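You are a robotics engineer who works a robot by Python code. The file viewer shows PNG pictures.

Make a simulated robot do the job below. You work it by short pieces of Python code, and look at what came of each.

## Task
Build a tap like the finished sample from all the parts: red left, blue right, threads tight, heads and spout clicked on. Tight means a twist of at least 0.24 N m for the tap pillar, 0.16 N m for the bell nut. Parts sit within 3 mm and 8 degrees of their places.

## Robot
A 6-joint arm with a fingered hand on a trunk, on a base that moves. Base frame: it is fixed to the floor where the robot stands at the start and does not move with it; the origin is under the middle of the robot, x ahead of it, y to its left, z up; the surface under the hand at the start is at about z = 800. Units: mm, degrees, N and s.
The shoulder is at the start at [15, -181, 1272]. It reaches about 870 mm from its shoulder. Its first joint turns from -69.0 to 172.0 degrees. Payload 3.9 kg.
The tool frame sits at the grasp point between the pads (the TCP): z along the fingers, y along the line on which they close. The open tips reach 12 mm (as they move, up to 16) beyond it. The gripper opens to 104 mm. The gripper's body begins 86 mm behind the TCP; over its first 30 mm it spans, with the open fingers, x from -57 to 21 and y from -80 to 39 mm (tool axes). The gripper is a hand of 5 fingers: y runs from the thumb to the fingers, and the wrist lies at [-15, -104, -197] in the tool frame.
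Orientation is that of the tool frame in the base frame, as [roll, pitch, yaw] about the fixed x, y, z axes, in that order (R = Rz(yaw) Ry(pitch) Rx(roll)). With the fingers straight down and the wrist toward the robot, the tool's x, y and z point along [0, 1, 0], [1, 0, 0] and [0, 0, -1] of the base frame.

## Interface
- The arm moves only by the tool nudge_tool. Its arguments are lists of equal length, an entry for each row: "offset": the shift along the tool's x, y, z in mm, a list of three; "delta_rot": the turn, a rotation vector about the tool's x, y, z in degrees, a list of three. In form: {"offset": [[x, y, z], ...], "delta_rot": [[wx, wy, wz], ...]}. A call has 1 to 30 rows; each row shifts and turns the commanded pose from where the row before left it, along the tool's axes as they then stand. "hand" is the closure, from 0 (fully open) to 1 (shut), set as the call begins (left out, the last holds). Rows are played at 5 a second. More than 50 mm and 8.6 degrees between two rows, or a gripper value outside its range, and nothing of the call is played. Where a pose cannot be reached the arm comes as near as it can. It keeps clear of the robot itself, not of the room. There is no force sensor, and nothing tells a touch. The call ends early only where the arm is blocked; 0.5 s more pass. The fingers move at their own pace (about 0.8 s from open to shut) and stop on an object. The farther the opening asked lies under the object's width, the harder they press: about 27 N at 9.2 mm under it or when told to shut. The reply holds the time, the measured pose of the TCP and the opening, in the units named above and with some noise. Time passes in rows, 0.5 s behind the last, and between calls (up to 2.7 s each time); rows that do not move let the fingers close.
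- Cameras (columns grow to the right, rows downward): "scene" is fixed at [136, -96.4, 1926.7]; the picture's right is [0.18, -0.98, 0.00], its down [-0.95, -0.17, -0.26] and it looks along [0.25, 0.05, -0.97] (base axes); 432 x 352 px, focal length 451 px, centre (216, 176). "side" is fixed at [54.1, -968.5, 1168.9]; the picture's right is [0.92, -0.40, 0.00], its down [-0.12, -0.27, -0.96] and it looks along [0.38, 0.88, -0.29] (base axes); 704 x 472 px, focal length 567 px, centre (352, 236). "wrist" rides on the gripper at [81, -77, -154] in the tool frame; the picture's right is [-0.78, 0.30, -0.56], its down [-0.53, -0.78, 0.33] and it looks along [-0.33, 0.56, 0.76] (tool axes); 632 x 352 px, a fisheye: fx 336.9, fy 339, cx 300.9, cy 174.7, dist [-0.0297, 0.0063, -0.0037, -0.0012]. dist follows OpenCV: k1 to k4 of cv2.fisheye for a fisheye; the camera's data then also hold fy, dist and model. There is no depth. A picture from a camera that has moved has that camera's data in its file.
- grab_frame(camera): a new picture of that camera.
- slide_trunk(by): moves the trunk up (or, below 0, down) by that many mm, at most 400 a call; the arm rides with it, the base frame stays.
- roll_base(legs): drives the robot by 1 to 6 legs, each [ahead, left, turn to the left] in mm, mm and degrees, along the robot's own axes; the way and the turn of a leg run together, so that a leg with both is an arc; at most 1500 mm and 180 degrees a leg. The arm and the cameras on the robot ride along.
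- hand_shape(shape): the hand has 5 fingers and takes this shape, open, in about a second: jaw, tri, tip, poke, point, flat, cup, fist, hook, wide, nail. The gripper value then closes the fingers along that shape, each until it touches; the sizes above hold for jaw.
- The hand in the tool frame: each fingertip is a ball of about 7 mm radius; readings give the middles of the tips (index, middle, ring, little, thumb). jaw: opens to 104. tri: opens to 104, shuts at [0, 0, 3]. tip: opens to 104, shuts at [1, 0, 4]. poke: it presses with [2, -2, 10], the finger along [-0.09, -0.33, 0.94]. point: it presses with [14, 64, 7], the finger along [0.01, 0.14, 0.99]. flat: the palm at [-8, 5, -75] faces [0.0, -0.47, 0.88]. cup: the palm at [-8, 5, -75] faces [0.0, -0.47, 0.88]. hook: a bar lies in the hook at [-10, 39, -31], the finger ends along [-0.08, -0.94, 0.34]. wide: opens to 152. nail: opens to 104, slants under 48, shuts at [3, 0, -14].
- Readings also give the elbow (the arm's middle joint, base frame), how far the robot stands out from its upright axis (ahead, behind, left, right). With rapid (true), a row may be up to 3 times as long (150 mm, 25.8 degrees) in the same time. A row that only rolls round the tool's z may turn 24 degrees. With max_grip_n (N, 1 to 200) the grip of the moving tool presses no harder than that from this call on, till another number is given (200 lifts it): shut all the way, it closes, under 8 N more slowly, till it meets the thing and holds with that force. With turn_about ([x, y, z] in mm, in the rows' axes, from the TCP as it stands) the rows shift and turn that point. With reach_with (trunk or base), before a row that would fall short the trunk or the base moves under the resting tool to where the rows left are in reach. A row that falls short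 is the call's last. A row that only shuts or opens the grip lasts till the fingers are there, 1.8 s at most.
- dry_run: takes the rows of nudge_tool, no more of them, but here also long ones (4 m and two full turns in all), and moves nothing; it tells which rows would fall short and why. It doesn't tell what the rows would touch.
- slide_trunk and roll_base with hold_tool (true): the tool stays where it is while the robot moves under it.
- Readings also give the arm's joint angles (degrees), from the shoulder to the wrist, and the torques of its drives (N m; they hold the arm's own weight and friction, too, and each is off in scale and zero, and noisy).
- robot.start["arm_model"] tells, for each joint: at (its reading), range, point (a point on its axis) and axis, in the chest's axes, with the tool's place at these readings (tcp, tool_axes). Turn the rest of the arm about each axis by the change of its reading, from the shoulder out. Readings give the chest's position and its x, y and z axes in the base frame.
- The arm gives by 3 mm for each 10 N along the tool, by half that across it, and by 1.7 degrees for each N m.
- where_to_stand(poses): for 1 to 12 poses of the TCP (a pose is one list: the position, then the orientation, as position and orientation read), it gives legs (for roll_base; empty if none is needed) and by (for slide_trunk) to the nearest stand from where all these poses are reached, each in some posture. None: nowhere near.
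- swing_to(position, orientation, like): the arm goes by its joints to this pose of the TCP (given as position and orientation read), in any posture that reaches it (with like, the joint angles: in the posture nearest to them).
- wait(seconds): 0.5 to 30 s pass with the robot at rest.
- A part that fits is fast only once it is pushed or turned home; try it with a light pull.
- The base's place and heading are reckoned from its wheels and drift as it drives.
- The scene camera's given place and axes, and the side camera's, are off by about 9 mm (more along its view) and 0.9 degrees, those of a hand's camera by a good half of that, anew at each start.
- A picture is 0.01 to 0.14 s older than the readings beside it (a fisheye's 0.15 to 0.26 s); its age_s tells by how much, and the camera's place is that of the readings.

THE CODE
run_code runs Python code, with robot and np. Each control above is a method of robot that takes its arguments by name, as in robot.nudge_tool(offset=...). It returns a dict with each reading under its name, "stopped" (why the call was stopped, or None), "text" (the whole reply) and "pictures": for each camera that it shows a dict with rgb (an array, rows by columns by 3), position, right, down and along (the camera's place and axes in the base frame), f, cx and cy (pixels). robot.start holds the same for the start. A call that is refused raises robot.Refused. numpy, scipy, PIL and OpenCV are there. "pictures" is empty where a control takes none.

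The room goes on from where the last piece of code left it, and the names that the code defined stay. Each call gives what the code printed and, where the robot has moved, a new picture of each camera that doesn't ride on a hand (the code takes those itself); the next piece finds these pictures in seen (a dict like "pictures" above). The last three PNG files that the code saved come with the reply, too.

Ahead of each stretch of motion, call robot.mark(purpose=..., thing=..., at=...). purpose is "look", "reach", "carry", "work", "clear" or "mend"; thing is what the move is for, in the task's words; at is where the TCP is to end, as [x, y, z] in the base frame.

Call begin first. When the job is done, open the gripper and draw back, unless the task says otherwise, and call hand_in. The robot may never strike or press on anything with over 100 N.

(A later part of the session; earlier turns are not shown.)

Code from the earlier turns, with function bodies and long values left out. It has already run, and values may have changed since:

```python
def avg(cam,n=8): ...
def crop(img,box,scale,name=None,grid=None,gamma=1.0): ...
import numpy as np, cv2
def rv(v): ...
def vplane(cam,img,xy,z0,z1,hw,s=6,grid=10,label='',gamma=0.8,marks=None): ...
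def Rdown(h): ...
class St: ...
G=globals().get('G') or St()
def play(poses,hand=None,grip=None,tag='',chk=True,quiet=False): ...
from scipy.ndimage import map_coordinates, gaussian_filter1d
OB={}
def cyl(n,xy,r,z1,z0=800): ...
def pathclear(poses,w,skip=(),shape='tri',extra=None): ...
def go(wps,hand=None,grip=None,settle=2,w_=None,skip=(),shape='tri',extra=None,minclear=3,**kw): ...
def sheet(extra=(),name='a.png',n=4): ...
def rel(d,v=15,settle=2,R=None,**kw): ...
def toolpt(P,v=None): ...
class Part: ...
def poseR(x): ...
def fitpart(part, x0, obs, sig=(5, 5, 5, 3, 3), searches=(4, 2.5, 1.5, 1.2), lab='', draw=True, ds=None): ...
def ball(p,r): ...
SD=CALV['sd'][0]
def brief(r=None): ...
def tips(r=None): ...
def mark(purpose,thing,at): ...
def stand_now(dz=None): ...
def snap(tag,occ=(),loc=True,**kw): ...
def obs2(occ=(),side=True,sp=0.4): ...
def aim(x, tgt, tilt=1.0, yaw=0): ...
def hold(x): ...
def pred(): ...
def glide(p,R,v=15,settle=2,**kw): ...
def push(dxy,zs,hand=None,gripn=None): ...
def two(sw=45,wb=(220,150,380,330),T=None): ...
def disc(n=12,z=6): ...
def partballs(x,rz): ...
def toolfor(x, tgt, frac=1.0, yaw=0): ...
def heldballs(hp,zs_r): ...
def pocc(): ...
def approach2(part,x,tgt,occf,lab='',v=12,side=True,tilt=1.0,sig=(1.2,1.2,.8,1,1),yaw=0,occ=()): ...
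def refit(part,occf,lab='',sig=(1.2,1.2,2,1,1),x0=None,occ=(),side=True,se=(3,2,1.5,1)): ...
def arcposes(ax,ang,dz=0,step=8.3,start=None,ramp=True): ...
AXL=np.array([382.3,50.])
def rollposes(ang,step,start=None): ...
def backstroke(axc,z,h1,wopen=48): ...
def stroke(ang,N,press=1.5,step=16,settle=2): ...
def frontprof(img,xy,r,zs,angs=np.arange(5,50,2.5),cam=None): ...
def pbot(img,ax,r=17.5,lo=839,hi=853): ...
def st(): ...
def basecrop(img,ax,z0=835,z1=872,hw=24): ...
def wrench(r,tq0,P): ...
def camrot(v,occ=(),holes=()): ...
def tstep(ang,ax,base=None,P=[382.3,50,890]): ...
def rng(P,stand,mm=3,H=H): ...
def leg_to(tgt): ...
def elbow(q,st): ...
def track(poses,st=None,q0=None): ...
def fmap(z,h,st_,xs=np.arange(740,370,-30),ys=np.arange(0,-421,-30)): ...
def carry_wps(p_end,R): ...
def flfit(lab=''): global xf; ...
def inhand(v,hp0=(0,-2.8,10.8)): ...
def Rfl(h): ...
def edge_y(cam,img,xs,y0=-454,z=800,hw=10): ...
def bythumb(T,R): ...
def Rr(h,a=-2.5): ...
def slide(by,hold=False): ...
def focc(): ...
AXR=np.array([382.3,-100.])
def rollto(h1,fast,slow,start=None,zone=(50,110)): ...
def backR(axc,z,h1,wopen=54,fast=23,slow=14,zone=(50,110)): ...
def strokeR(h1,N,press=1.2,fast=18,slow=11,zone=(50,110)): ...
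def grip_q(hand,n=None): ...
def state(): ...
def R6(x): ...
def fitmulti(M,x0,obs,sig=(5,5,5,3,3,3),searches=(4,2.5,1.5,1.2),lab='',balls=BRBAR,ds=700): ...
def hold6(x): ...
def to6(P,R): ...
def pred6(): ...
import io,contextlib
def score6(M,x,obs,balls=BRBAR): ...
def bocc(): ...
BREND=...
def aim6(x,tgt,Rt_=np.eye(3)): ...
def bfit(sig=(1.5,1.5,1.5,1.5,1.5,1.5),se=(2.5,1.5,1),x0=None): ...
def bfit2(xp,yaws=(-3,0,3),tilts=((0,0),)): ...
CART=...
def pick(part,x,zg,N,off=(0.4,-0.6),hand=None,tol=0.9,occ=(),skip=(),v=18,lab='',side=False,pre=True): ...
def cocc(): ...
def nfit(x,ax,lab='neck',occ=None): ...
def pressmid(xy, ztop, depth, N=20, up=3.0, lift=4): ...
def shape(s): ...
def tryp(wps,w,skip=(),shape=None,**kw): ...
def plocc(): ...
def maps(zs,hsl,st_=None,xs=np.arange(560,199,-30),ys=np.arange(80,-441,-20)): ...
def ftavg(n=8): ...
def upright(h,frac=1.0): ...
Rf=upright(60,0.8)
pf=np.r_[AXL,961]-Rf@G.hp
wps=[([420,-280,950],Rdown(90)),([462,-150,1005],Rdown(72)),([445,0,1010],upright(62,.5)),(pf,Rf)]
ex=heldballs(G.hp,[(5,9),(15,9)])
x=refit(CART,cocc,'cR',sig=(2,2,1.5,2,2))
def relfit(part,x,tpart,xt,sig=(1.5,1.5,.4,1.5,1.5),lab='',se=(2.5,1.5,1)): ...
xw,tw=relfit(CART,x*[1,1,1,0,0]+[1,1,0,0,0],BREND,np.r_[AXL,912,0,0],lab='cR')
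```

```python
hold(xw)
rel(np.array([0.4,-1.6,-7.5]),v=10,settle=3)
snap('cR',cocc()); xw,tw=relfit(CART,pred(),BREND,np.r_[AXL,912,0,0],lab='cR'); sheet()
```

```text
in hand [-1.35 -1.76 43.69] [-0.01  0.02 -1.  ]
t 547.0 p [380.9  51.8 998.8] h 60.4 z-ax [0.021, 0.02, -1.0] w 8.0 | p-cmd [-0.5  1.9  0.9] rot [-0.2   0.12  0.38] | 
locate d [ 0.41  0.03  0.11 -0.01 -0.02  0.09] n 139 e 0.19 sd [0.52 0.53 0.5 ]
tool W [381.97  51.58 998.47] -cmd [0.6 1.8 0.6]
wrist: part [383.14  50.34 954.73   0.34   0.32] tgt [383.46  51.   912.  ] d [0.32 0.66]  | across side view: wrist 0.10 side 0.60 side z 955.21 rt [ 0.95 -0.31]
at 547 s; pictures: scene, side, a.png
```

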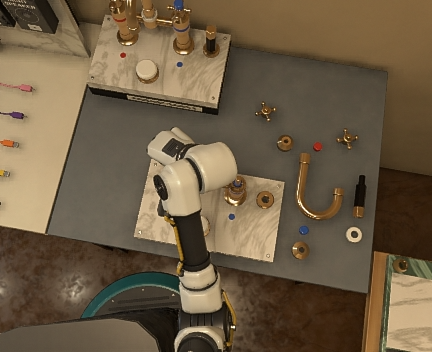

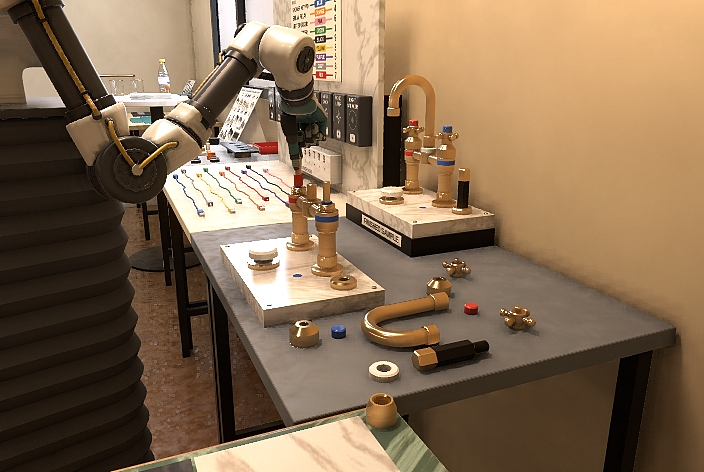

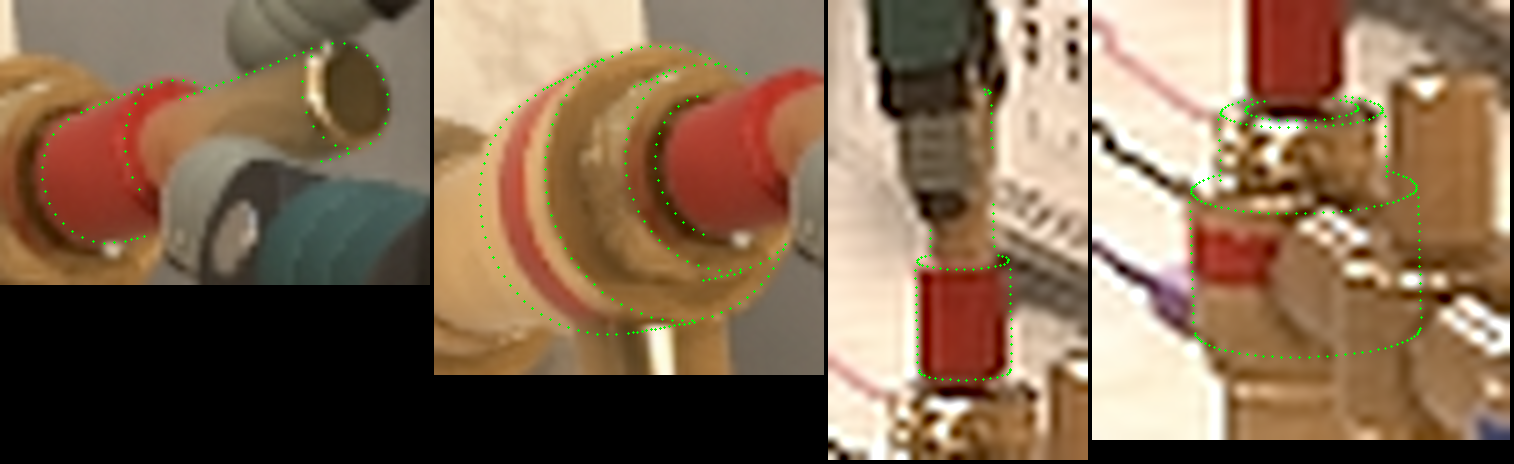

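```python
hold(xw)
mark('work','red cartridge',[382.3,50,978])
push([0.4,0.2],[2,4,6.5,10,14,17.5,20,21.5,21.5,21.5])
snap('cR',cocc()); x=fitpart(CART,pred(),obs2([(BREND,np.r_[AXL,912,0,0])],False),sig=(2,2,2,2,2),searches=(3,2,1.5,1),lab='cR'); print(G.r['fingertips'][::4]); sheet([vplane(SD,G.sd['rgb'],AXL,925,1005,25,s=6)])
```

```text
in hand [-1.22 -1.71 43.73] [-0.02  0.03 -1.  ]
t 549.0 p [381.4  52.7 977.2] h 60.4 z-ax [0.024, 0.021, -1.0] w 8.1 | p-cmd [-0.4  2.7  0.8] rot [-0.16 -0.02  0.38] | 
force [-0.5 -0.1  2.9] give [ 0.1  0.7 -0.1]
locate d [-0.31  0.15 -0.18 -0.    0.    0.07] n 141 e 0.18 sd [0.49 0.5  0.47]
tool W [382.39  51.92 977.89] -cmd [0.6 1.9 1.5]
cR pose [383.42  51.11 933.83   0.71   1.12] sd [1.04 0.55 1.5  0.62 1.04] n [61]
[[1.3, 9.6, 4.1], [0.8, -13.0, 3.4]]
at 549 s; pictures: scene, side, a.png
```

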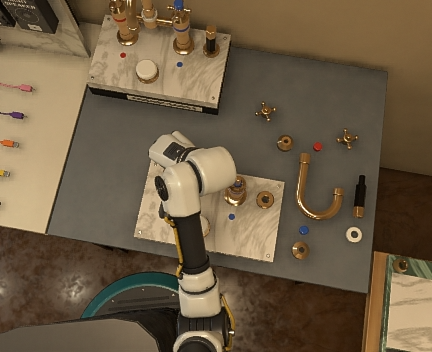

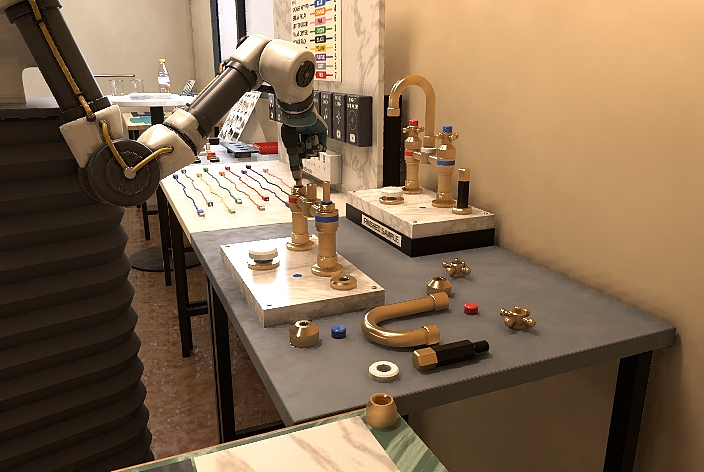

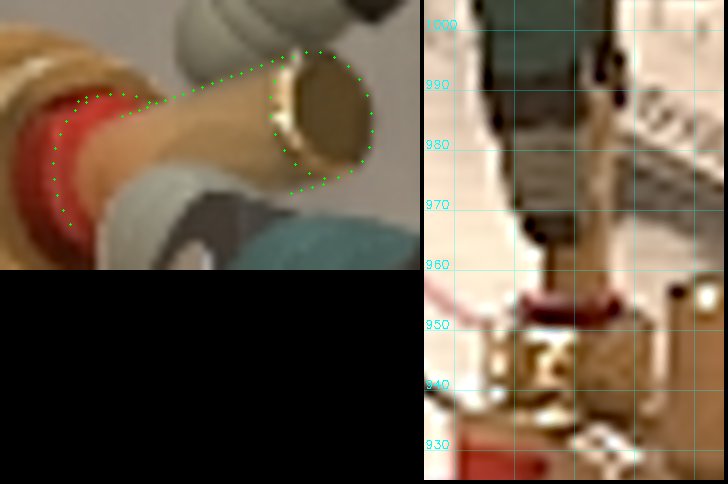

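```python
cyl('cartR.i',AXL,6,989,952)
BELL=Part([(15.3,0),(19.8,0),(20.5,0.7),(20.5,17),(12,28),(6.6,28),(6.6,22),(15.3,22)],circ=[(20.3,0.3),(20.5,17),(12,28),(6.6,28)],sil=[((20.5,1),(20.5,16.5)),((20.2,17.4),(12.3,27.6))])
mark('clear','red cartridge',[420,30,1012])
p=G.pc.copy()
play([(p,G.Rc),(p+[0,0,4],G.Rc),(p+[0,0,18],G.Rc),(p+[4,-2,33],G.Rc),(p+[25,-12,38],Rdown(56)),(p+[42,-22,38],Rdown(53))],hand=0.68)
shape('tri')
mark('reach','bell nut',[545.7,-204.3,813])
wps=[([490,-40,990],Rdown(42)),([535,-150,920],Rdown(27)),([545,-200,875],Rdown(20)),([545.7,-204.3,850],Rdown(20))]
P=tryp(wps,58,('bell1',))
go(wps,hand=0.45,skip=('bell1',),settle=3)
snap('bell1',loc=False); xb=fitpart(BELL,np.r_[545.7,-204.3,800,0,0],obs2((),False),sig=(5,5,.6,.2,.2),searches=(5,3,2,1.5,1),lab='bell1')
x_=fitpart(BELL,xb,obs2((),True)[1:],sig=(3,3,.6,.2,.2),searches=(3,2,1.5,1),lab='bell1 side'); sheet(); print(toolpt(xb[:3]))
```

```text
t 551.6 p [ 423.6   28.6 1013.5] h 53.0 z-ax [-0.002, -0.003, -1.0] w 34.7 | p-cmd [-0.1  0.6 -0.9] rot [-0.16  0.12 -0.03] | 
t 552.5 p [ 423.2   29.1 1013.8] h 53.0 z-ax [-0.005, -0.003, -1.0] w 96.3 | p-cmd [-0.5  1.1 -0.6] rot [-0.18  0.26 -0.03] | 
10 q2 [13. 16. 20. 24. 27. 29. 30. 31. 30. 30.] 
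margin [17. 22. 27. 32. 37. 39. 41. 42. 37. 35.] err 0.0
[(23.4, 'head1'), (34.4, 'spout'), (34.6, 'brC.p')]
clear [(23.6, 'head1'), (34.6, 'spout'), (34.8, 'brC.p')] 10
t 556.8 p [ 543.9 -200.8  852.7] h 20.0 z-ax [-0.0, -0.0, -1.0] w 57.3 | p-cmd [-1.8  3.5  2.7] rot [-0.    0.   -0.03] | 
tool W [ 544.75 -200.84  853.63] -cmd [-0.9  3.5  3.6]
bell1 pose [ 544.84 -203.41  800.51    0.07    0.03] sd [0.3  0.18 0.52 0.19 0.19] n [173]
bell1 side pose [ 546.21 -204.2   800.46    0.06    0.05] sd [0.85 1.27 0.54 0.2  0.2 ] n [184]
[-2.37 -0.79 53.12]
at 557 s; pictures: scene, side, a.png
```

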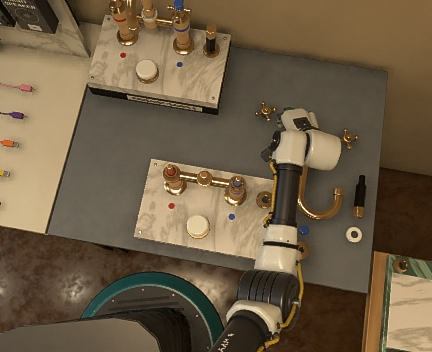

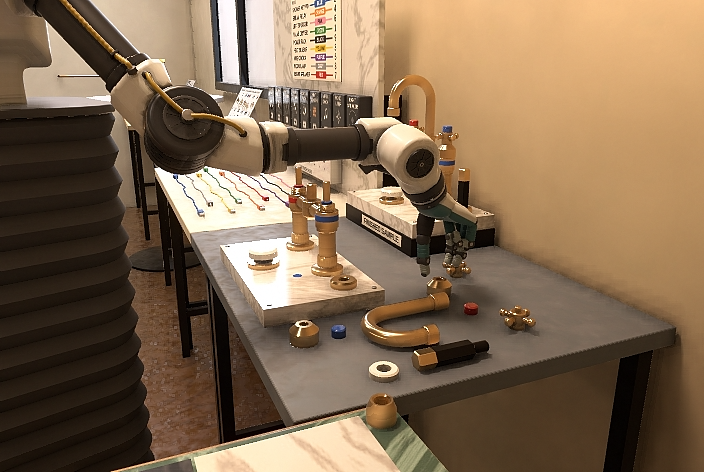

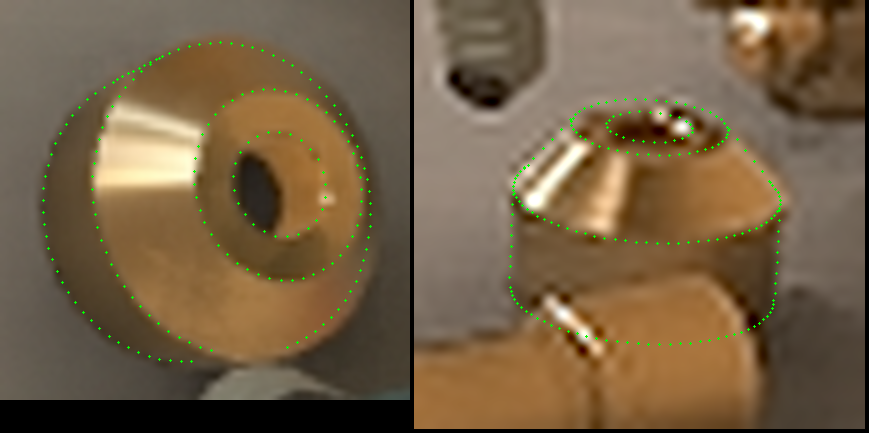

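```python
BELL=Part([(15.3,0),(20.3,0),(21,0.7),(21,17),(12,28),(6.7,28),(6.7,20),(15.3,20)],circ=[(20.8,0.3),(21,17),(12,28),(6.7,28)],sil=[((21,1),(21,16.5)),((20.7,17.4),(12.3,27.6))])
xb=fitpart(BELL,xb,obs2((),False),sig=(5,5,.6,.2,.2),searches=(3,2,1.5,1),lab='bell1')
xb=pick(BELL,xb,10.3,12,off=(0.0,-1.5),hand=0.47,tol=1.0,skip=('bell1','table'),lab='bell1'); sheet(); print(G.r['width'],((tips()[[0,1,4]]-xb[:3])@poseR(xb)).round(1))
```

```text
bell1 pose [ 544.94 -203.74  800.73    0.08    0.05] sd [0.28 0.16 0.5  0.19 0.19] n [189]
clear [(11.6, 'head1'), (19.7, 'spout'), (44.4, 'capR')] 5
t 558.3 p [ 546.8 -203.3  811. ] h 20.0 z-ax [-0.001, 0.002, -1.0] w 54.5 | p-cmd [-0.4  3.3  0.1] rot [ 0.09  0.03 -0.03] | 
tool W [ 546.   -203.67  810.29] -cmd [-1.3  3.  -0.6]
bell1 pose [ 543.67 -204.51  800.43    0.08    0.05] sd [0.27 0.16 0.41 0.19 0.19] n [211]
off [ 0.  -1.  -3.9]
t 559.1 p [ 547.  -203.7  811.2] h 20.0 z-ax [-0.0, -0.0, -1.0] w 41.7 | p-cmd [-0.3  2.9  0.3] rot [-0.    0.   -0.03] | 
[[9.2, 27.7, 4.5], [0.2, -28.5, 3.5]]
tool W [ 546.08 -204.11  810.56] -cmd [-1.2  2.5 -0.3]
bell1 pose [ 543.82 -204.59  801.11   -0.54   -0.91] sd [0.45 0.23 0.54 0.6  0.55] n [185]
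in hand [ 0.32 -2.29  9.45] [ 0.01 -0.01 -1.  ]
41.7 [[ 25.2  18.5   4.7]
 [ 29.8   0.9   4.6]
 [-24.5  -9.1   6.3]]
at 559 s; pictures: scene, side, a.png
```

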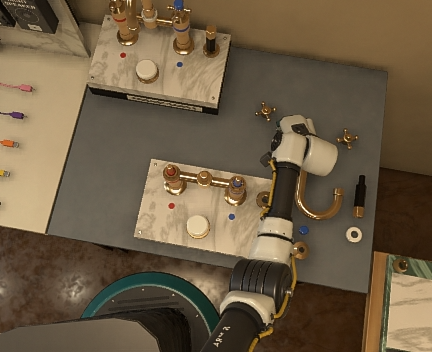

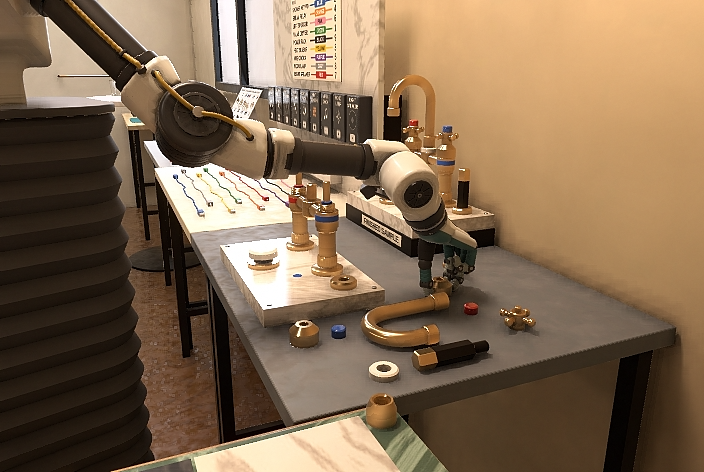

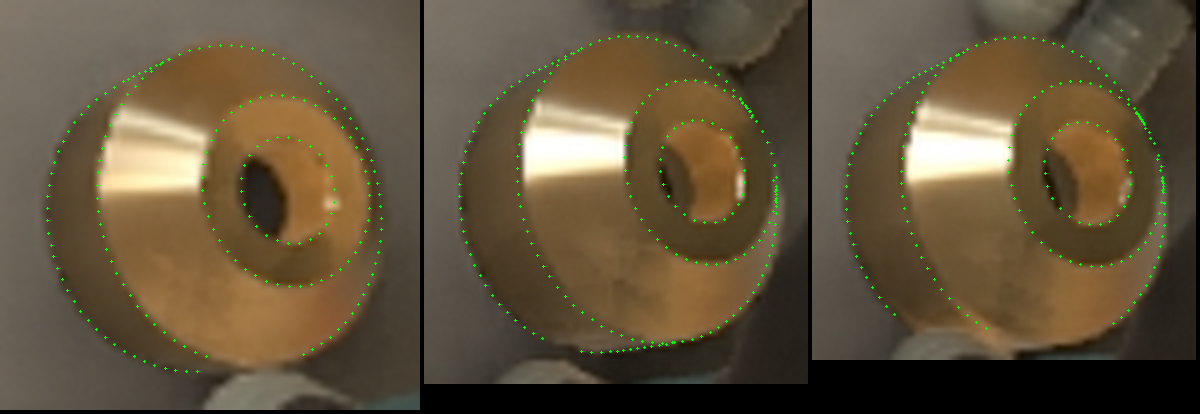

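```python
p=G.pc+G.Rc@[0,-0.8,-3.2]
play([(p,G.Rc)]*4,chk=False)
snap('bell1',loc=False); xb=fitpart(BELL,xb,obs2((),False),sig=(2,2,1.5,2,2),searches=(3,2,1.5,1),lab='bell1'); hold(xb); sheet(); tp=((tips()[[0,1,4]]-xb[:3])@poseR(xb)); print(G.r['width'],tp.round(1),np.hypot(*tp[:,:2].T).round(1))
```

```text
t 561.1 p [ 545.5 -203.8  813.3] h 20.0 z-ax [-0.002, -0.001, -1.0] w 32.1 | p-cmd [-1.1  3.1 -0.8] rot [-0.03  0.09 -0.03] | 
tool W [ 546.32 -204.99  812.17] -cmd [-0.2  1.9 -1.9]
bell1 pose [ 544.92 -206.51  800.82    0.6     1.  ] sd [0.54 0.24 0.68 0.58 0.62] n [168]
in hand [-0.95 -1.81 11.36] [-0.02  0.01 -1.  ]
32.1 [[ 18.6  17.6   7.6]
 [ 25.9   1.    7.3]
 [-23.9  -7.1   8.3]] [25.6 25.9 24.9]
at 561 s; pictures: scene, side, a.png
```

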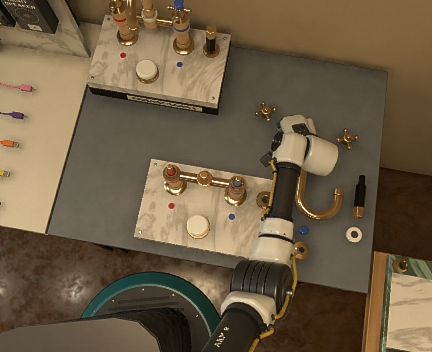

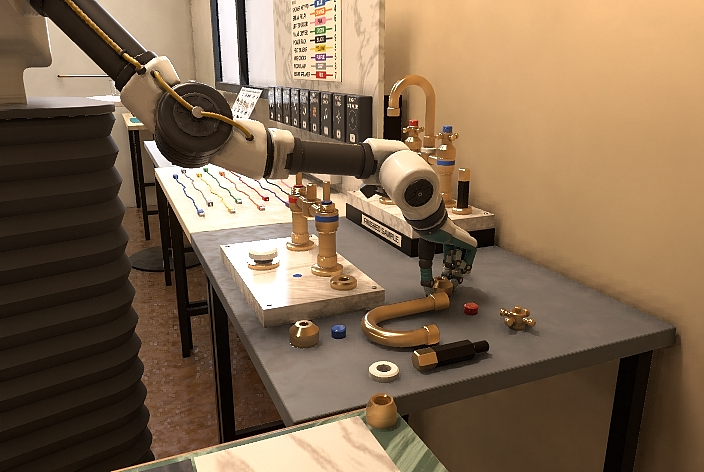

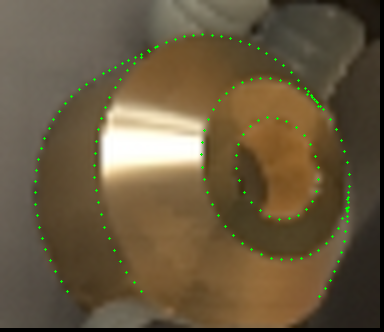

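```python
OB.pop('bell1'); print(OB['bridge.bar'][2],OB['bridge.bar'][1][:2])
print(rng([382.3,-100,1006],stand_now(),H=np.arange(-100,140,5)),rng([382.3,-100,955],stand_now(),H=np.arange(-100,140,5)))
mark('carry','bell nut',[382.3,-100,955])
G.hp=np.array([-0.4,-1.8,11.6]); G.ha=np.array([0,0,-1.])
Rf=Rdown(100); pf=np.r_[AXR,994]-Rf@G.hp
wps=[(G.pc+[0,0,25],G.Rc),([520,-185,900],Rdown(40)),([470,-140,990],Rdown(75)),([425,-112,1012],Rdown(92)),(pf,Rf)]
ex=[[G.hp[0]+14*np.cos(a),G.hp[1]+14*np.sin(a),G.hp[2]-7,7] for a in np.arange(0,6.2,0.5)]
P=tryp(wps,33); print(pathclear(P,33,('table',),'tri',ex))
```

```text
11 [[382.3  -5.  926. ]
 [382.3  -1.  926. ]]
(-65, 110) (-80, 110)
14 q2 [29. 30. 33. 35. 37. 38. 40. 41. 41. 42. 42. 43. 44. 44.] 
margin [27. 35. 40. 40. 38. 37. 35. 31. 26. 21. 17. 14. 14. 14.] err 0.0
[(5.0, 'table'), (12.5, 'cartB.i'), (17.6, 'head1')]
[(6.0, 'cartB.i'), (17.6, 'head1'), (23.2, 'spout')]
at 561 s; pictures: none, as the robot has not moved
```

```python
go(wps,settle=3,extra=ex,skip=('table',),v=36,blend=25)
def blocc(): return [ball(pred()[:3]+[0,0,12],27),ball([382.3,-100,972],18)]
snap('bell1',blocc())
xb=fitpart(BELL,pred(),obs2((),True),sig=(2,2,1.5,2,2),searches=(3,2,1.5,1),lab='bell1'); hold(xb)
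xw,tw=relfit(BELL,xb,BREND,np.r_[AXR,912,0,0],lab='bell1'); sheet(n=3); crop(G.v['rgb'],(180,160,380,330),5,'b.png')
```

```text
clear [(6.0, 'cartB.i'), (17.7, 'head1'), (23.3, 'spout')] 14
t 565.2 p [ 380.4  -97.4 1005.8] h 99.8 z-ax [-0.009, 0.0, -1.0] w 33.2 | p-cmd [-1.2  0.9  0.2] rot [ 0.01  0.51 -0.23] | 
locate d [ 1.02 -0.6   0.76 -0.01 -0.03  0.04] n 228 e 0.10 sd [0.54 0.44 0.34]
tool W [ 381.2   -98.27 1005.11] -cmd [-0.4  0.  -0.5]
bell1 pose [382.66 -99.15 992.81  -1.31   2.57] sd [0.23 0.33 0.31 0.57 0.59] n [165, 130]
in hand [-1.36 -1.13 12.3 ] [-0.04  0.01 -1.  ]
wrist: part [382.55 -99.15 992.79  -1.33   2.83] tgt [ 381.78 -100.82  912.  ] d [-0.78 -1.67]  | across side view: wrist -0.14 side -0.16 side z 992.58 rt [ 0.94 -0.35]
at 565 s; pictures: scene, side, a.png, b.png
```

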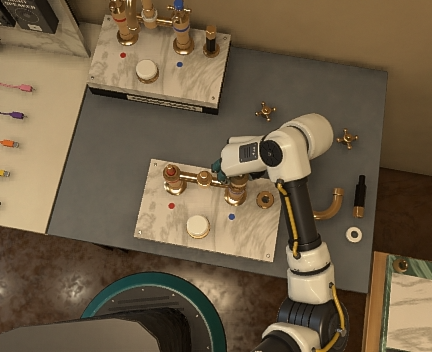

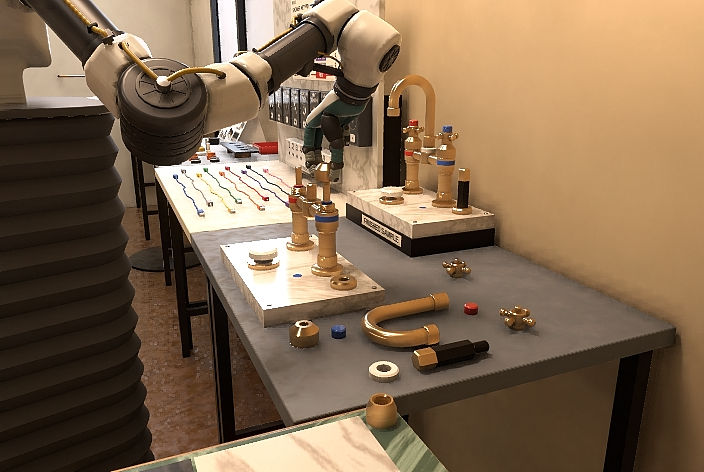

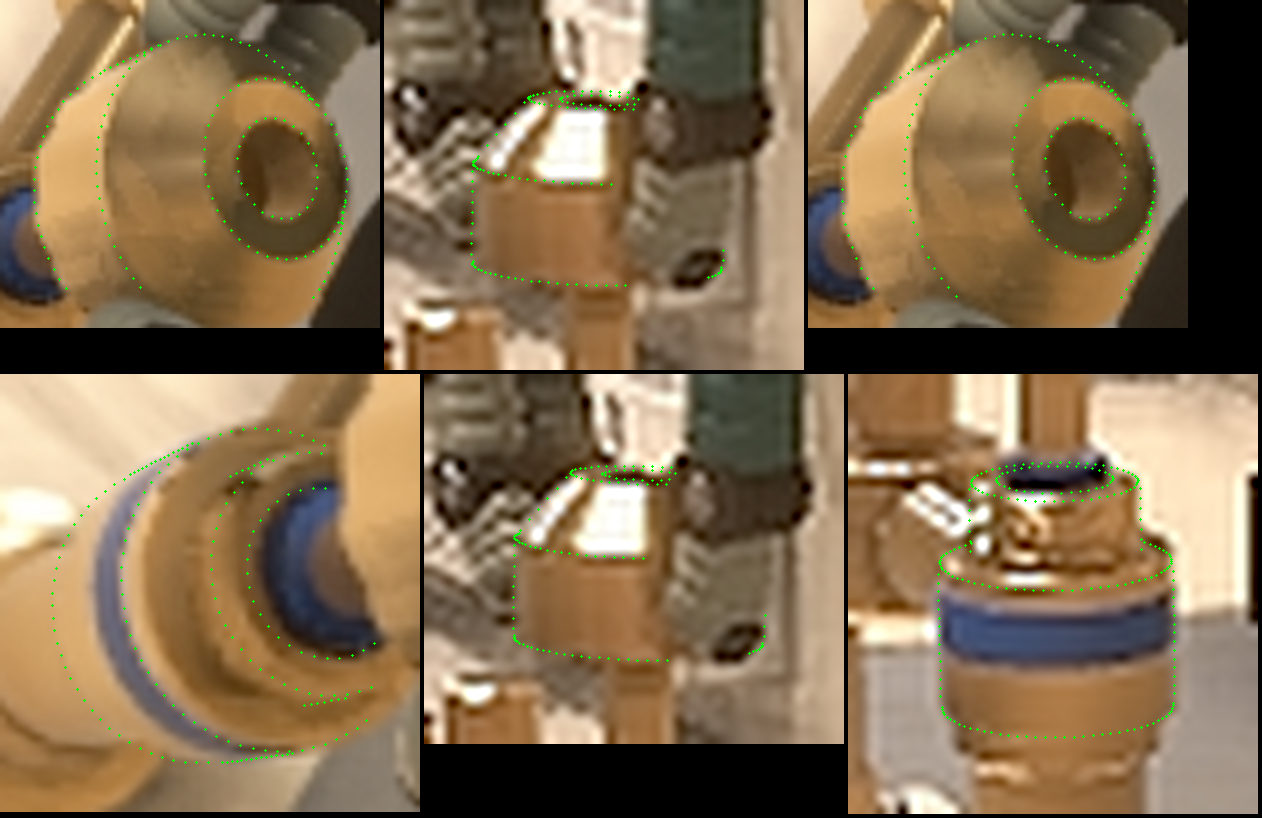

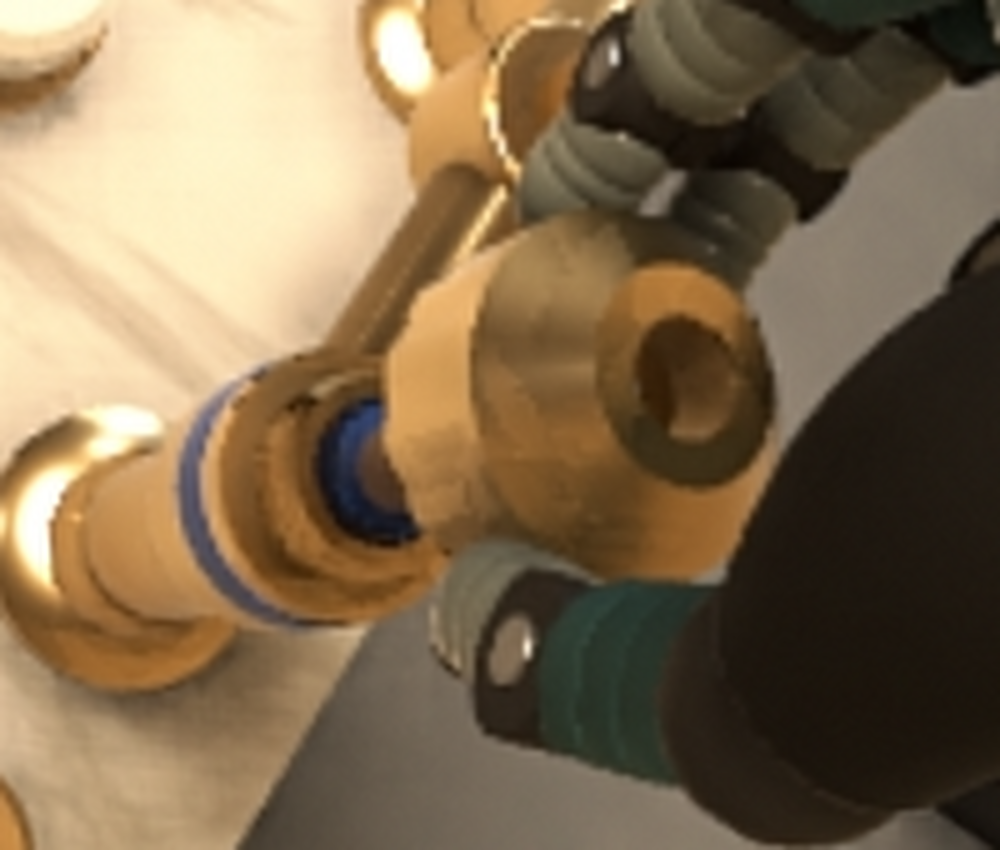

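```python
hold(xw)
p,R=aim(xw,[381.9,-100.5,973.5],tilt=0.85); glide(p,R,v=12,settle=3)
snap('bell1',blocc()); xw,tw=relfit(BELL,pred(),BREND,np.r_[AXR,912,0,0],lab='bell1',sig=(1.5,1.5,.5,1.5,1.5)); sheet(n=4)
xs=fitpart(CART,np.r_[AXR,934.4,0,0],obs2([(BELL,xw),(BREND,tw)],False),sig=(2,2,.2,1,1),searches=(2,1.5,1),lab='stem',draw=False)
```

```text
in hand [-1.25 -1.1  12.31] [-0.05  0.01 -1.  ]
t 566.7 p [379.6 -97.2 987.4] h 100.0 z-ax [0.039, 0.018, -0.999] w 33.2 | p-cmd [-0.8  2.7  1.1] rot [-0.12  0.15 -0.02] | 
locate d [ 1.55 -1.2  -0.21 -0.08 -0.04  0.08] n 228 e 0.17 sd [0.51 0.4  0.34]
tool W [381.53 -98.75 985.96] -cmd [ 1.1  1.1 -0.3]
wrist: part [383.33 -99.5  973.66  -0.43   0.21] tgt [383.2 -99.7 912. ] d [-0.13 -0.2 ]  | across side view: wrist -0.05 side -0.78 side z 973.85 rt [ 0.94 -0.35]
Traceback (most recent call last):
  File "code241", line 4, in <module>
    xs=fitpart(CART,np.r_[AXR,934.4,0,0],obs2([(BELL,xw),(BREND,tw)],False),sig=(2,2,.2,1,1),searches=(2,1.5,1),lab='stem',draw=False)
ValueError: need at least one array to concatenate
at 567 s; pictures: scene, side, a.png
```

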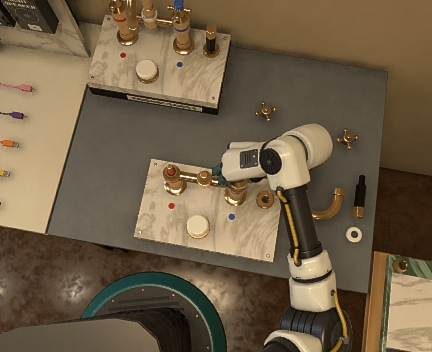

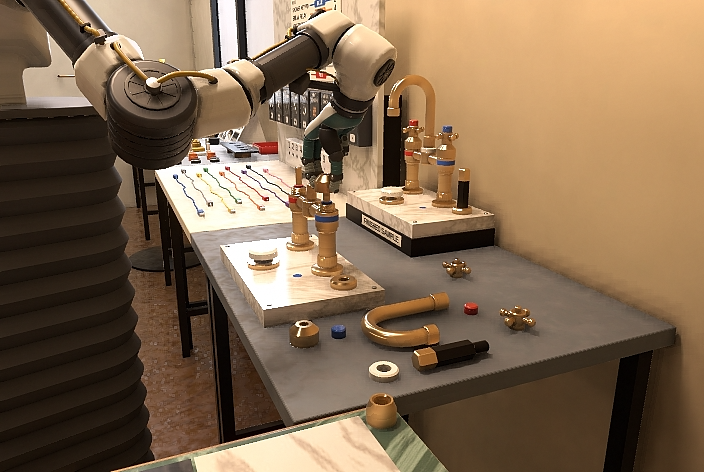

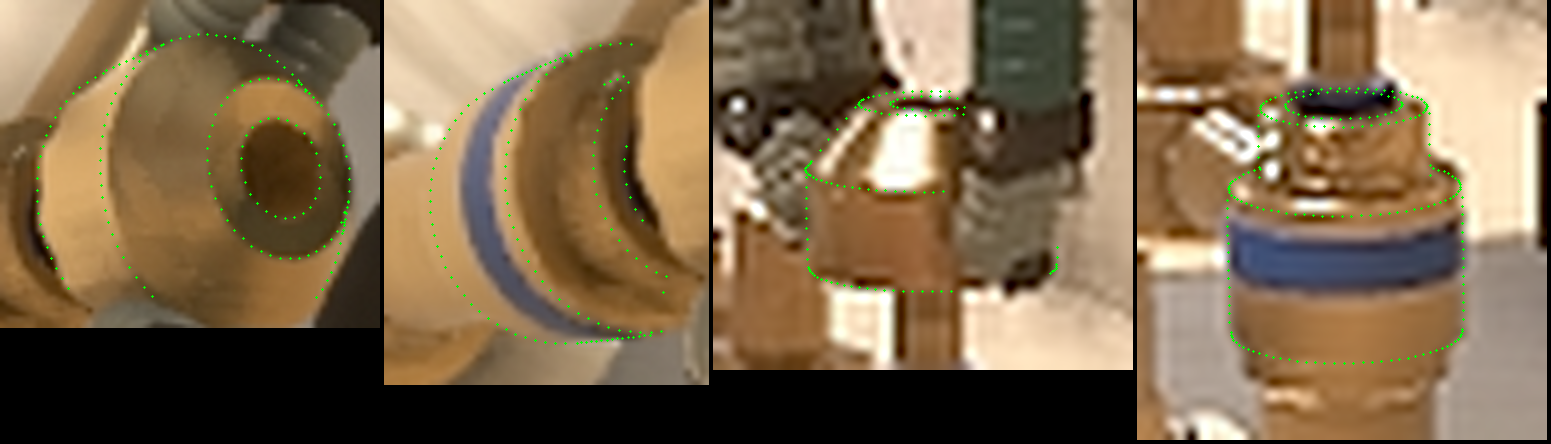

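```python
hold(xw)
push([-0.6,-0.2],[1.5,3.5,6,9,13,16,16,16])
snap('bell1',blocc()); xb=fitpart(BELL,pred(),obs2((),True),sig=(1.5,1.5,1.5,1.5,1.5),searches=(3,2,1.5,1),lab='bell1'); print(G.r['fingertips'][::4]); sheet([vplane(SD,G.sd['rgb'],AXR,925,1005,30,s=6)])
```

```text
in hand [-1.11 -1.21 12.35] [-0.05  0.02 -1.  ]
t 568.4 p [378.8 -97.7 970.3] h 100.0 z-ax [0.039, 0.018, -0.999] w 33.5 | p-cmd [-1.   2.4  0. ] rot [-0.12  0.15 -0.02] | 
force [-0.2  0.  -0.7] give [-0.2 -0.3 -1.1]
locate d [ 0.68 -0.42  0.27  0.   -0.    0.07] n 223 e 0.10 sd [0.48 0.37 0.32]
tool W [380.5  -98.75 969.75] -cmd [ 0.7  1.3 -0.5]
bell1 pose [382.48 -99.6  957.46  -0.63  -0.11] sd [0.23 0.33 0.32 0.55 0.57] n [165, 123]
[[9.1, 21.8, 3.8], [0.4, -26.6, 2.8]]
at 568 s; pictures: scene, side, a.png
```

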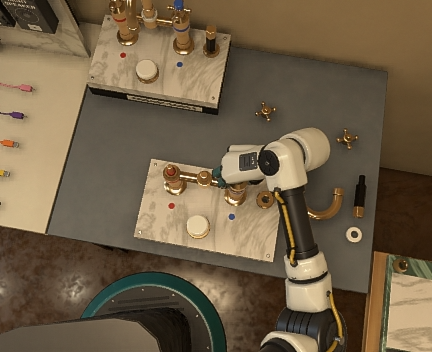

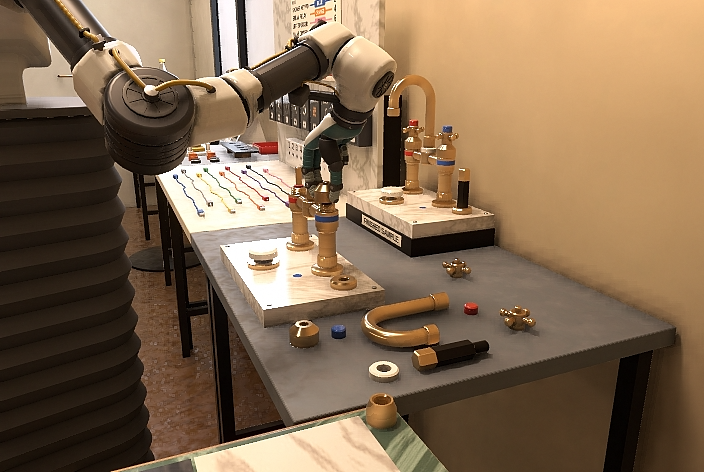

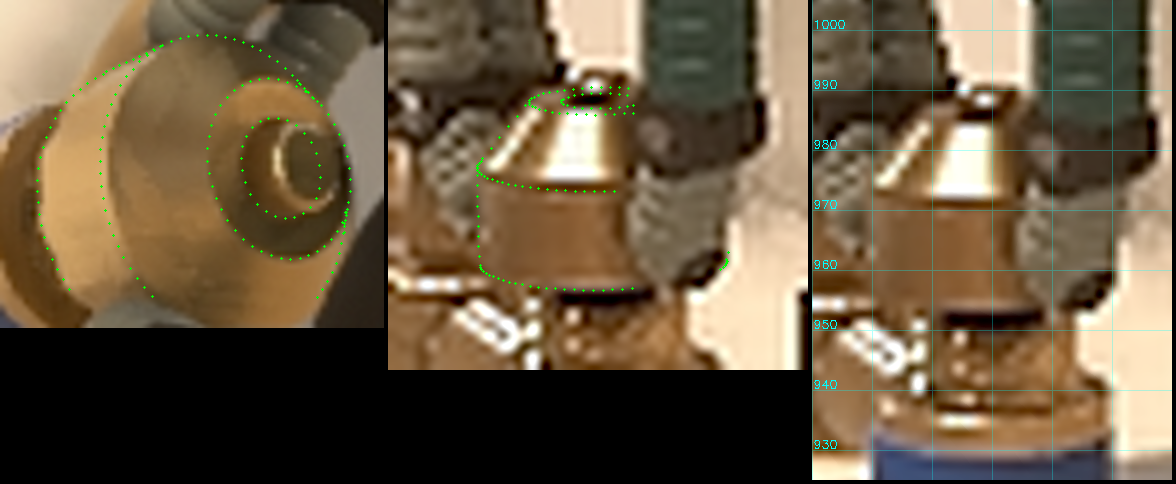

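```python
hold(xb)
push([-0.2,-0.3],[2.5,5,7,9,10.5,10.5,10.5])
snap('bell1',blocc()); xb=fitpart(BELL,pred(),obs2((),True),sig=(1.5,1.5,2,1.5,1.5),searches=(3,2,1.5,1),lab='bell1'); print(G.r['fingertips'][::4]); sheet([vplane(SD,G.sd['rgb'],AXR,925,1005,30,s=6)])
```

```text
in hand [-1.29 -1.32 12.35] [-0.04  0.02 -1.  ]
t 569.9 p [379.3 -97.7 959.9] h 100.0 z-ax [0.039, 0.018, -0.999] w 33.5 | p-cmd [-0.3  2.7  0.1] rot [-0.12  0.15 -0.02] | 
force [0.3 0.8 1.2] give [0.7 0.3 0.1]
locate d [-0.05 -0.87  0.29 -0.02  0.02  0.11] n 223 e 0.11 sd [0.46 0.35 0.3 ]
tool W [380.73 -98.54 959.98] -cmd [1.1 1.8 0.2]
bell1 pose [382.62 -99.28 947.84   0.53   0.02] sd [0.25 0.35 0.35 0.59 0.61] n [166, 119]
[[9.1, 21.8, 3.8], [0.4, -26.6, 2.8]]
at 570 s; pictures: scene, side, a.png
```

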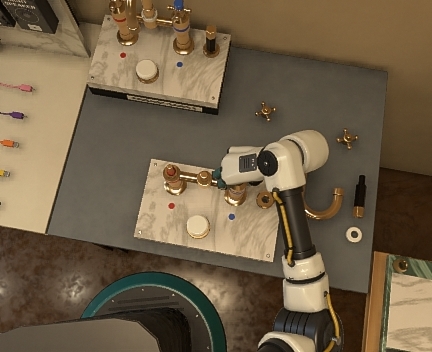

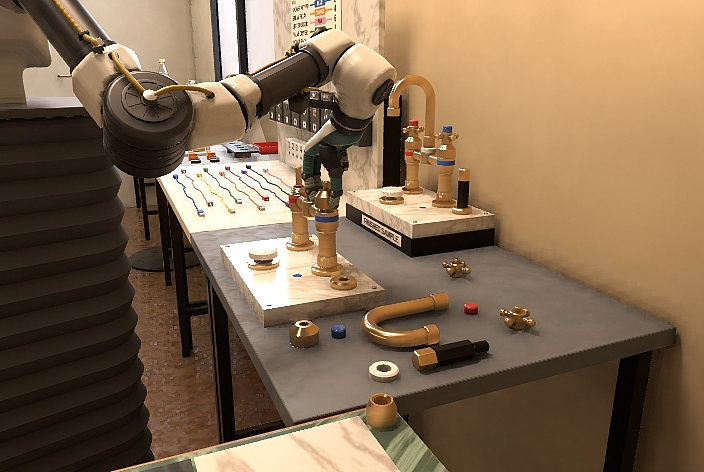

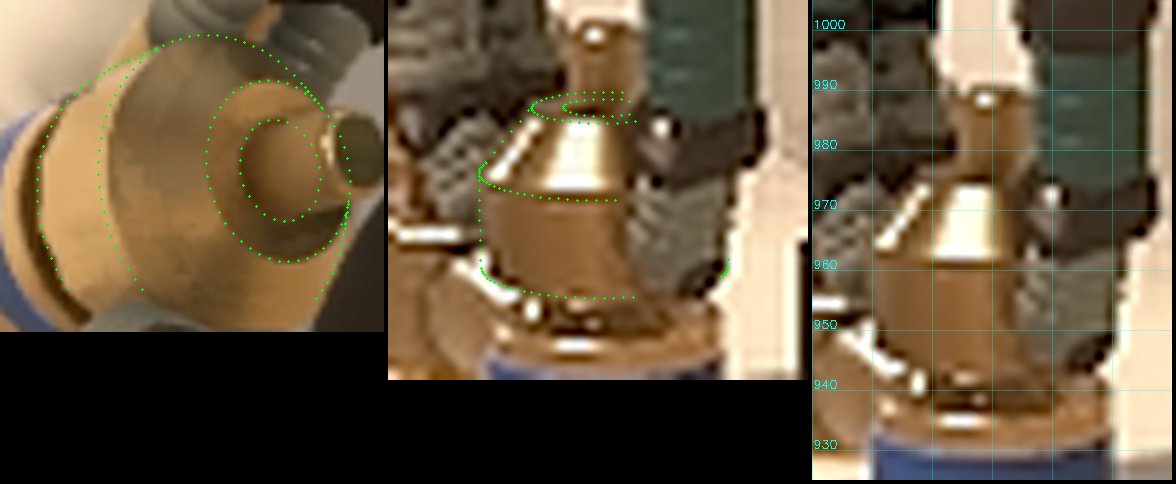

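```python
BELL=Part([(15.3,0),(20.3,0),(21,0.7),(21,18),(12,28),(6.7,28),(6.7,20),(15.3,20)],circ=[(20.8,0.3),(21,18),(12,28),(6.7,28)],sil=[((21,1),(21,17.5)),((20.7,18.4),(12.3,27.6))])
hold(xb)
push([0,-0.2],[1.5,3,4.5,4.5,4.5])
snap('bell1',blocc()); xb=fitpart(BELL,pred(),obs2((),True),sig=(1.5,1.5,2,1.5,1.5),searches=(3,2,1.5,1),lab='bell1'); print(G.r['fingertips'][::4]); sheet([vplane(SD,G.sd['rgb'],AXR,925,1005,30,s=6)])
```

```text
in hand [-1.23 -1.19 12.19] [-0.04  0.   -1.  ]
t 571.0 p [ 379.5 -100.1  957.7] h 100.0 z-ax [0.039, 0.019, -0.999] w 33.8 | p-cmd [-0.1  0.5  2.4] rot [-0.02  0.17 -0.01] | 
force [-1.4 -1.2  5.6] give [ 0.2 -2.2  2.3]
locate d [-0.17  0.32  0.88  0.01  0.02  0.1 ] n 225 e 0.10 sd [0.46 0.34 0.3 ]
tool W [380.45 -98.23 957.29] -cmd [0.8 2.4 2. ]
bell1 pose [382.52 -99.15 945.89  -0.04   0.97] sd [0.23 0.34 0.36 0.53 0.53] n [173, 117]
[[9.4, 21.0, 4.3], [0.4, -26.6, 2.8]]
at 571 s; pictures: scene, side, a.png
```

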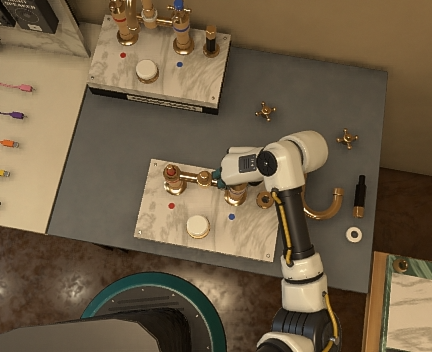

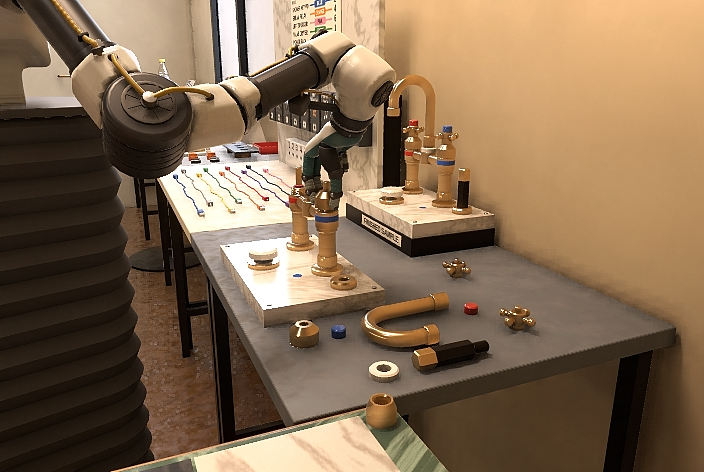

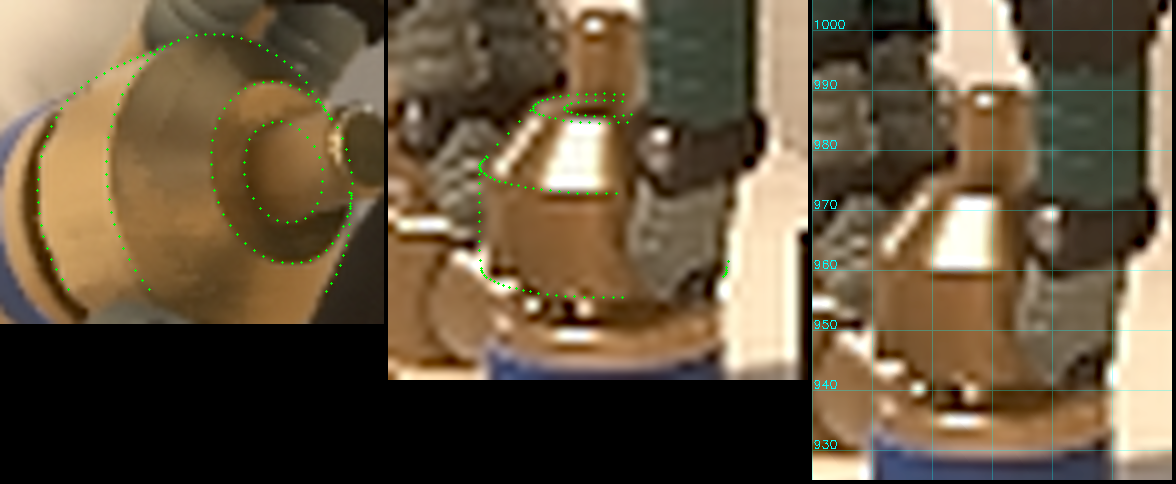

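```python
mark('work','bell nut',[382.3,-100,952])
axb=(G.pc+G.Rc@G.hp)[:2]; print(axb)
P=arcposes(axb,-176,dz=-0.6); print(track(P)[:,7].min(),pathclear(P,34,('cartB.i','brB','brB.n'),'tri'))
play(P+[P[-1]]*2); state()
snap('bell1',blocc()); xb=fitpart(BELL,np.r_[AXR,945,0,0],obs2((),True),sig=(1.5,1.5,2,1.5,1.5),searches=(3,2,1.5,1),lab='bell1'); print(toolpt(xb[:3])); sheet([vplane(SD,G.sd['rgb'],AXR,925,1005,30,s=6)])
```

```text
[ 381.56 -101.31]
5.415524544060702 [(6.3, 'bridge.bar'), (11.1, 'brC.p'), (17.7, 'brC')]
t 576.1 p [ 383.1 -100.4  956.4] h -75.9 z-ax [-0.043, -0.029, -0.999] w 32.9 | p-cmd [-0.5  1.5  1.7] rot [-0.35  0.15  0.1 ] | 
h -76 lag [-0.35  0.15  0.1 ] dp [-0.2 -1.5 -1.7] tq [-0.9  -0.35  0.03] tips [[8.7, 21.7], [-9.0, 23.6], [-0.1, -25.1]]
locate d [ 0.05 -1.18 -0.04 -0.04 -0.02  0.04] n 79 e 0.20 sd [0.45 0.74 0.73]
tool W [ 383.37 -101.52  956.52] -cmd [-0.2  0.4  1.9]
bell1 pose [ 381.4  -100.35  945.89    0.34   -0.74] sd [0.23 0.35 0.27 0.58 0.5 ] n [165, 106]
[-1.11 -1.81 10.66]
at 576 s; pictures: scene, side, a.png
```

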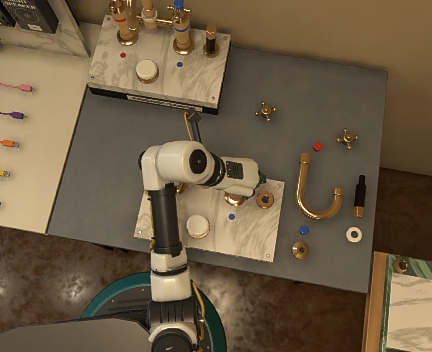

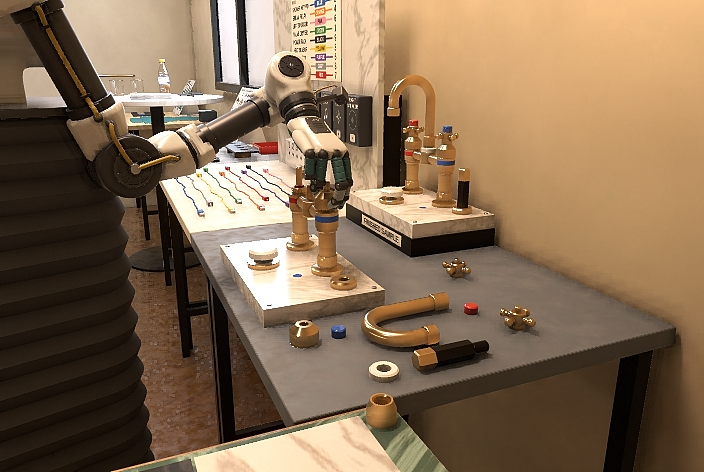

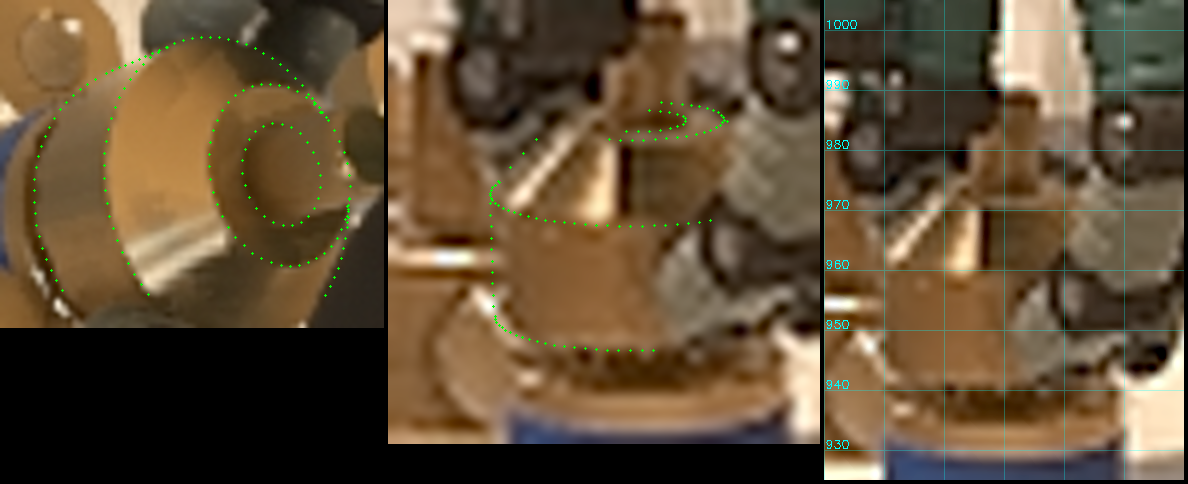

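```python
def bellz(ax,img=None,lo=950,hi=970,show=True):
    img=G.sd['rgb'] if img is None else img
    out=[]
    # lower end of the glints on the cone = shoulder of the nut
    zs=np.arange(lo,hi,0.2); p=frontprof(img,ax,21,zs,np.arange(-14,4,2.)); g=gaussian_filter1d(p,3,order=1); k=np.argmax(g)
    print('shoulder z %.1f -> bottom %.1f (grad %.1f)'%(zs[k],zs[k]-18,g[k]))
    if show: G.ims.append(vplane(SD,img,ax,925,1000,28,s=5))
    return zs[k]-18
bellz(AXR)
axc=np.array([382.0,-100.9])
print(pathclear([(np.r_[axc,958.5],Rdown(h)) for h in range(-80,111,10)],54,('cartB.i','brB','brB.n'),'tri'))
backR(axc,958.5,107,wopen=52); G.sd=avg('side',4); bellz(AXR); brief()
strokeR(-77,12,press=2.0); state(); G.sd=avg('side',4); bellz(AXR); sheet()
```

```text
shoulder z 961.2 -> bottom 943.2 (grad 1.1)
[(7.8, 'bridge.bar'), (8.3, 'brC.p'), (16.5, 'brC')]
shoulder z 963.2 -> bottom 945.2 (grad 14.3)
t 579.2 p [380.3 -99.4 960.7] h 107.3 z-ax [0.0, 0.006, -1.0] w 52.4 | p-cmd [-1.7  1.5  2.2] rot [ 0.32 -0.01  0.27] | 
t 584.4 p [ 381.3 -100.6  958.2] h -77.1 z-ax [0.001, -0.003, -1.0] w 32.8 | p-cmd [-0.7  0.3  1.7] rot [-0.19 -0.04 -0.13] | 
h -77 lag [-0.19 -0.04 -0.13] dp [-0.7 -0.4 -1.7] tq [-0.85 -0.36  0.05] tips [[10.0, 22.1], [-8.6, 23.4], [0.1, -26.1]]
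shoulder z 964.8 -> bottom 946.8 (grad 2.5)
at 584 s; pictures: scene, side, a.png
```

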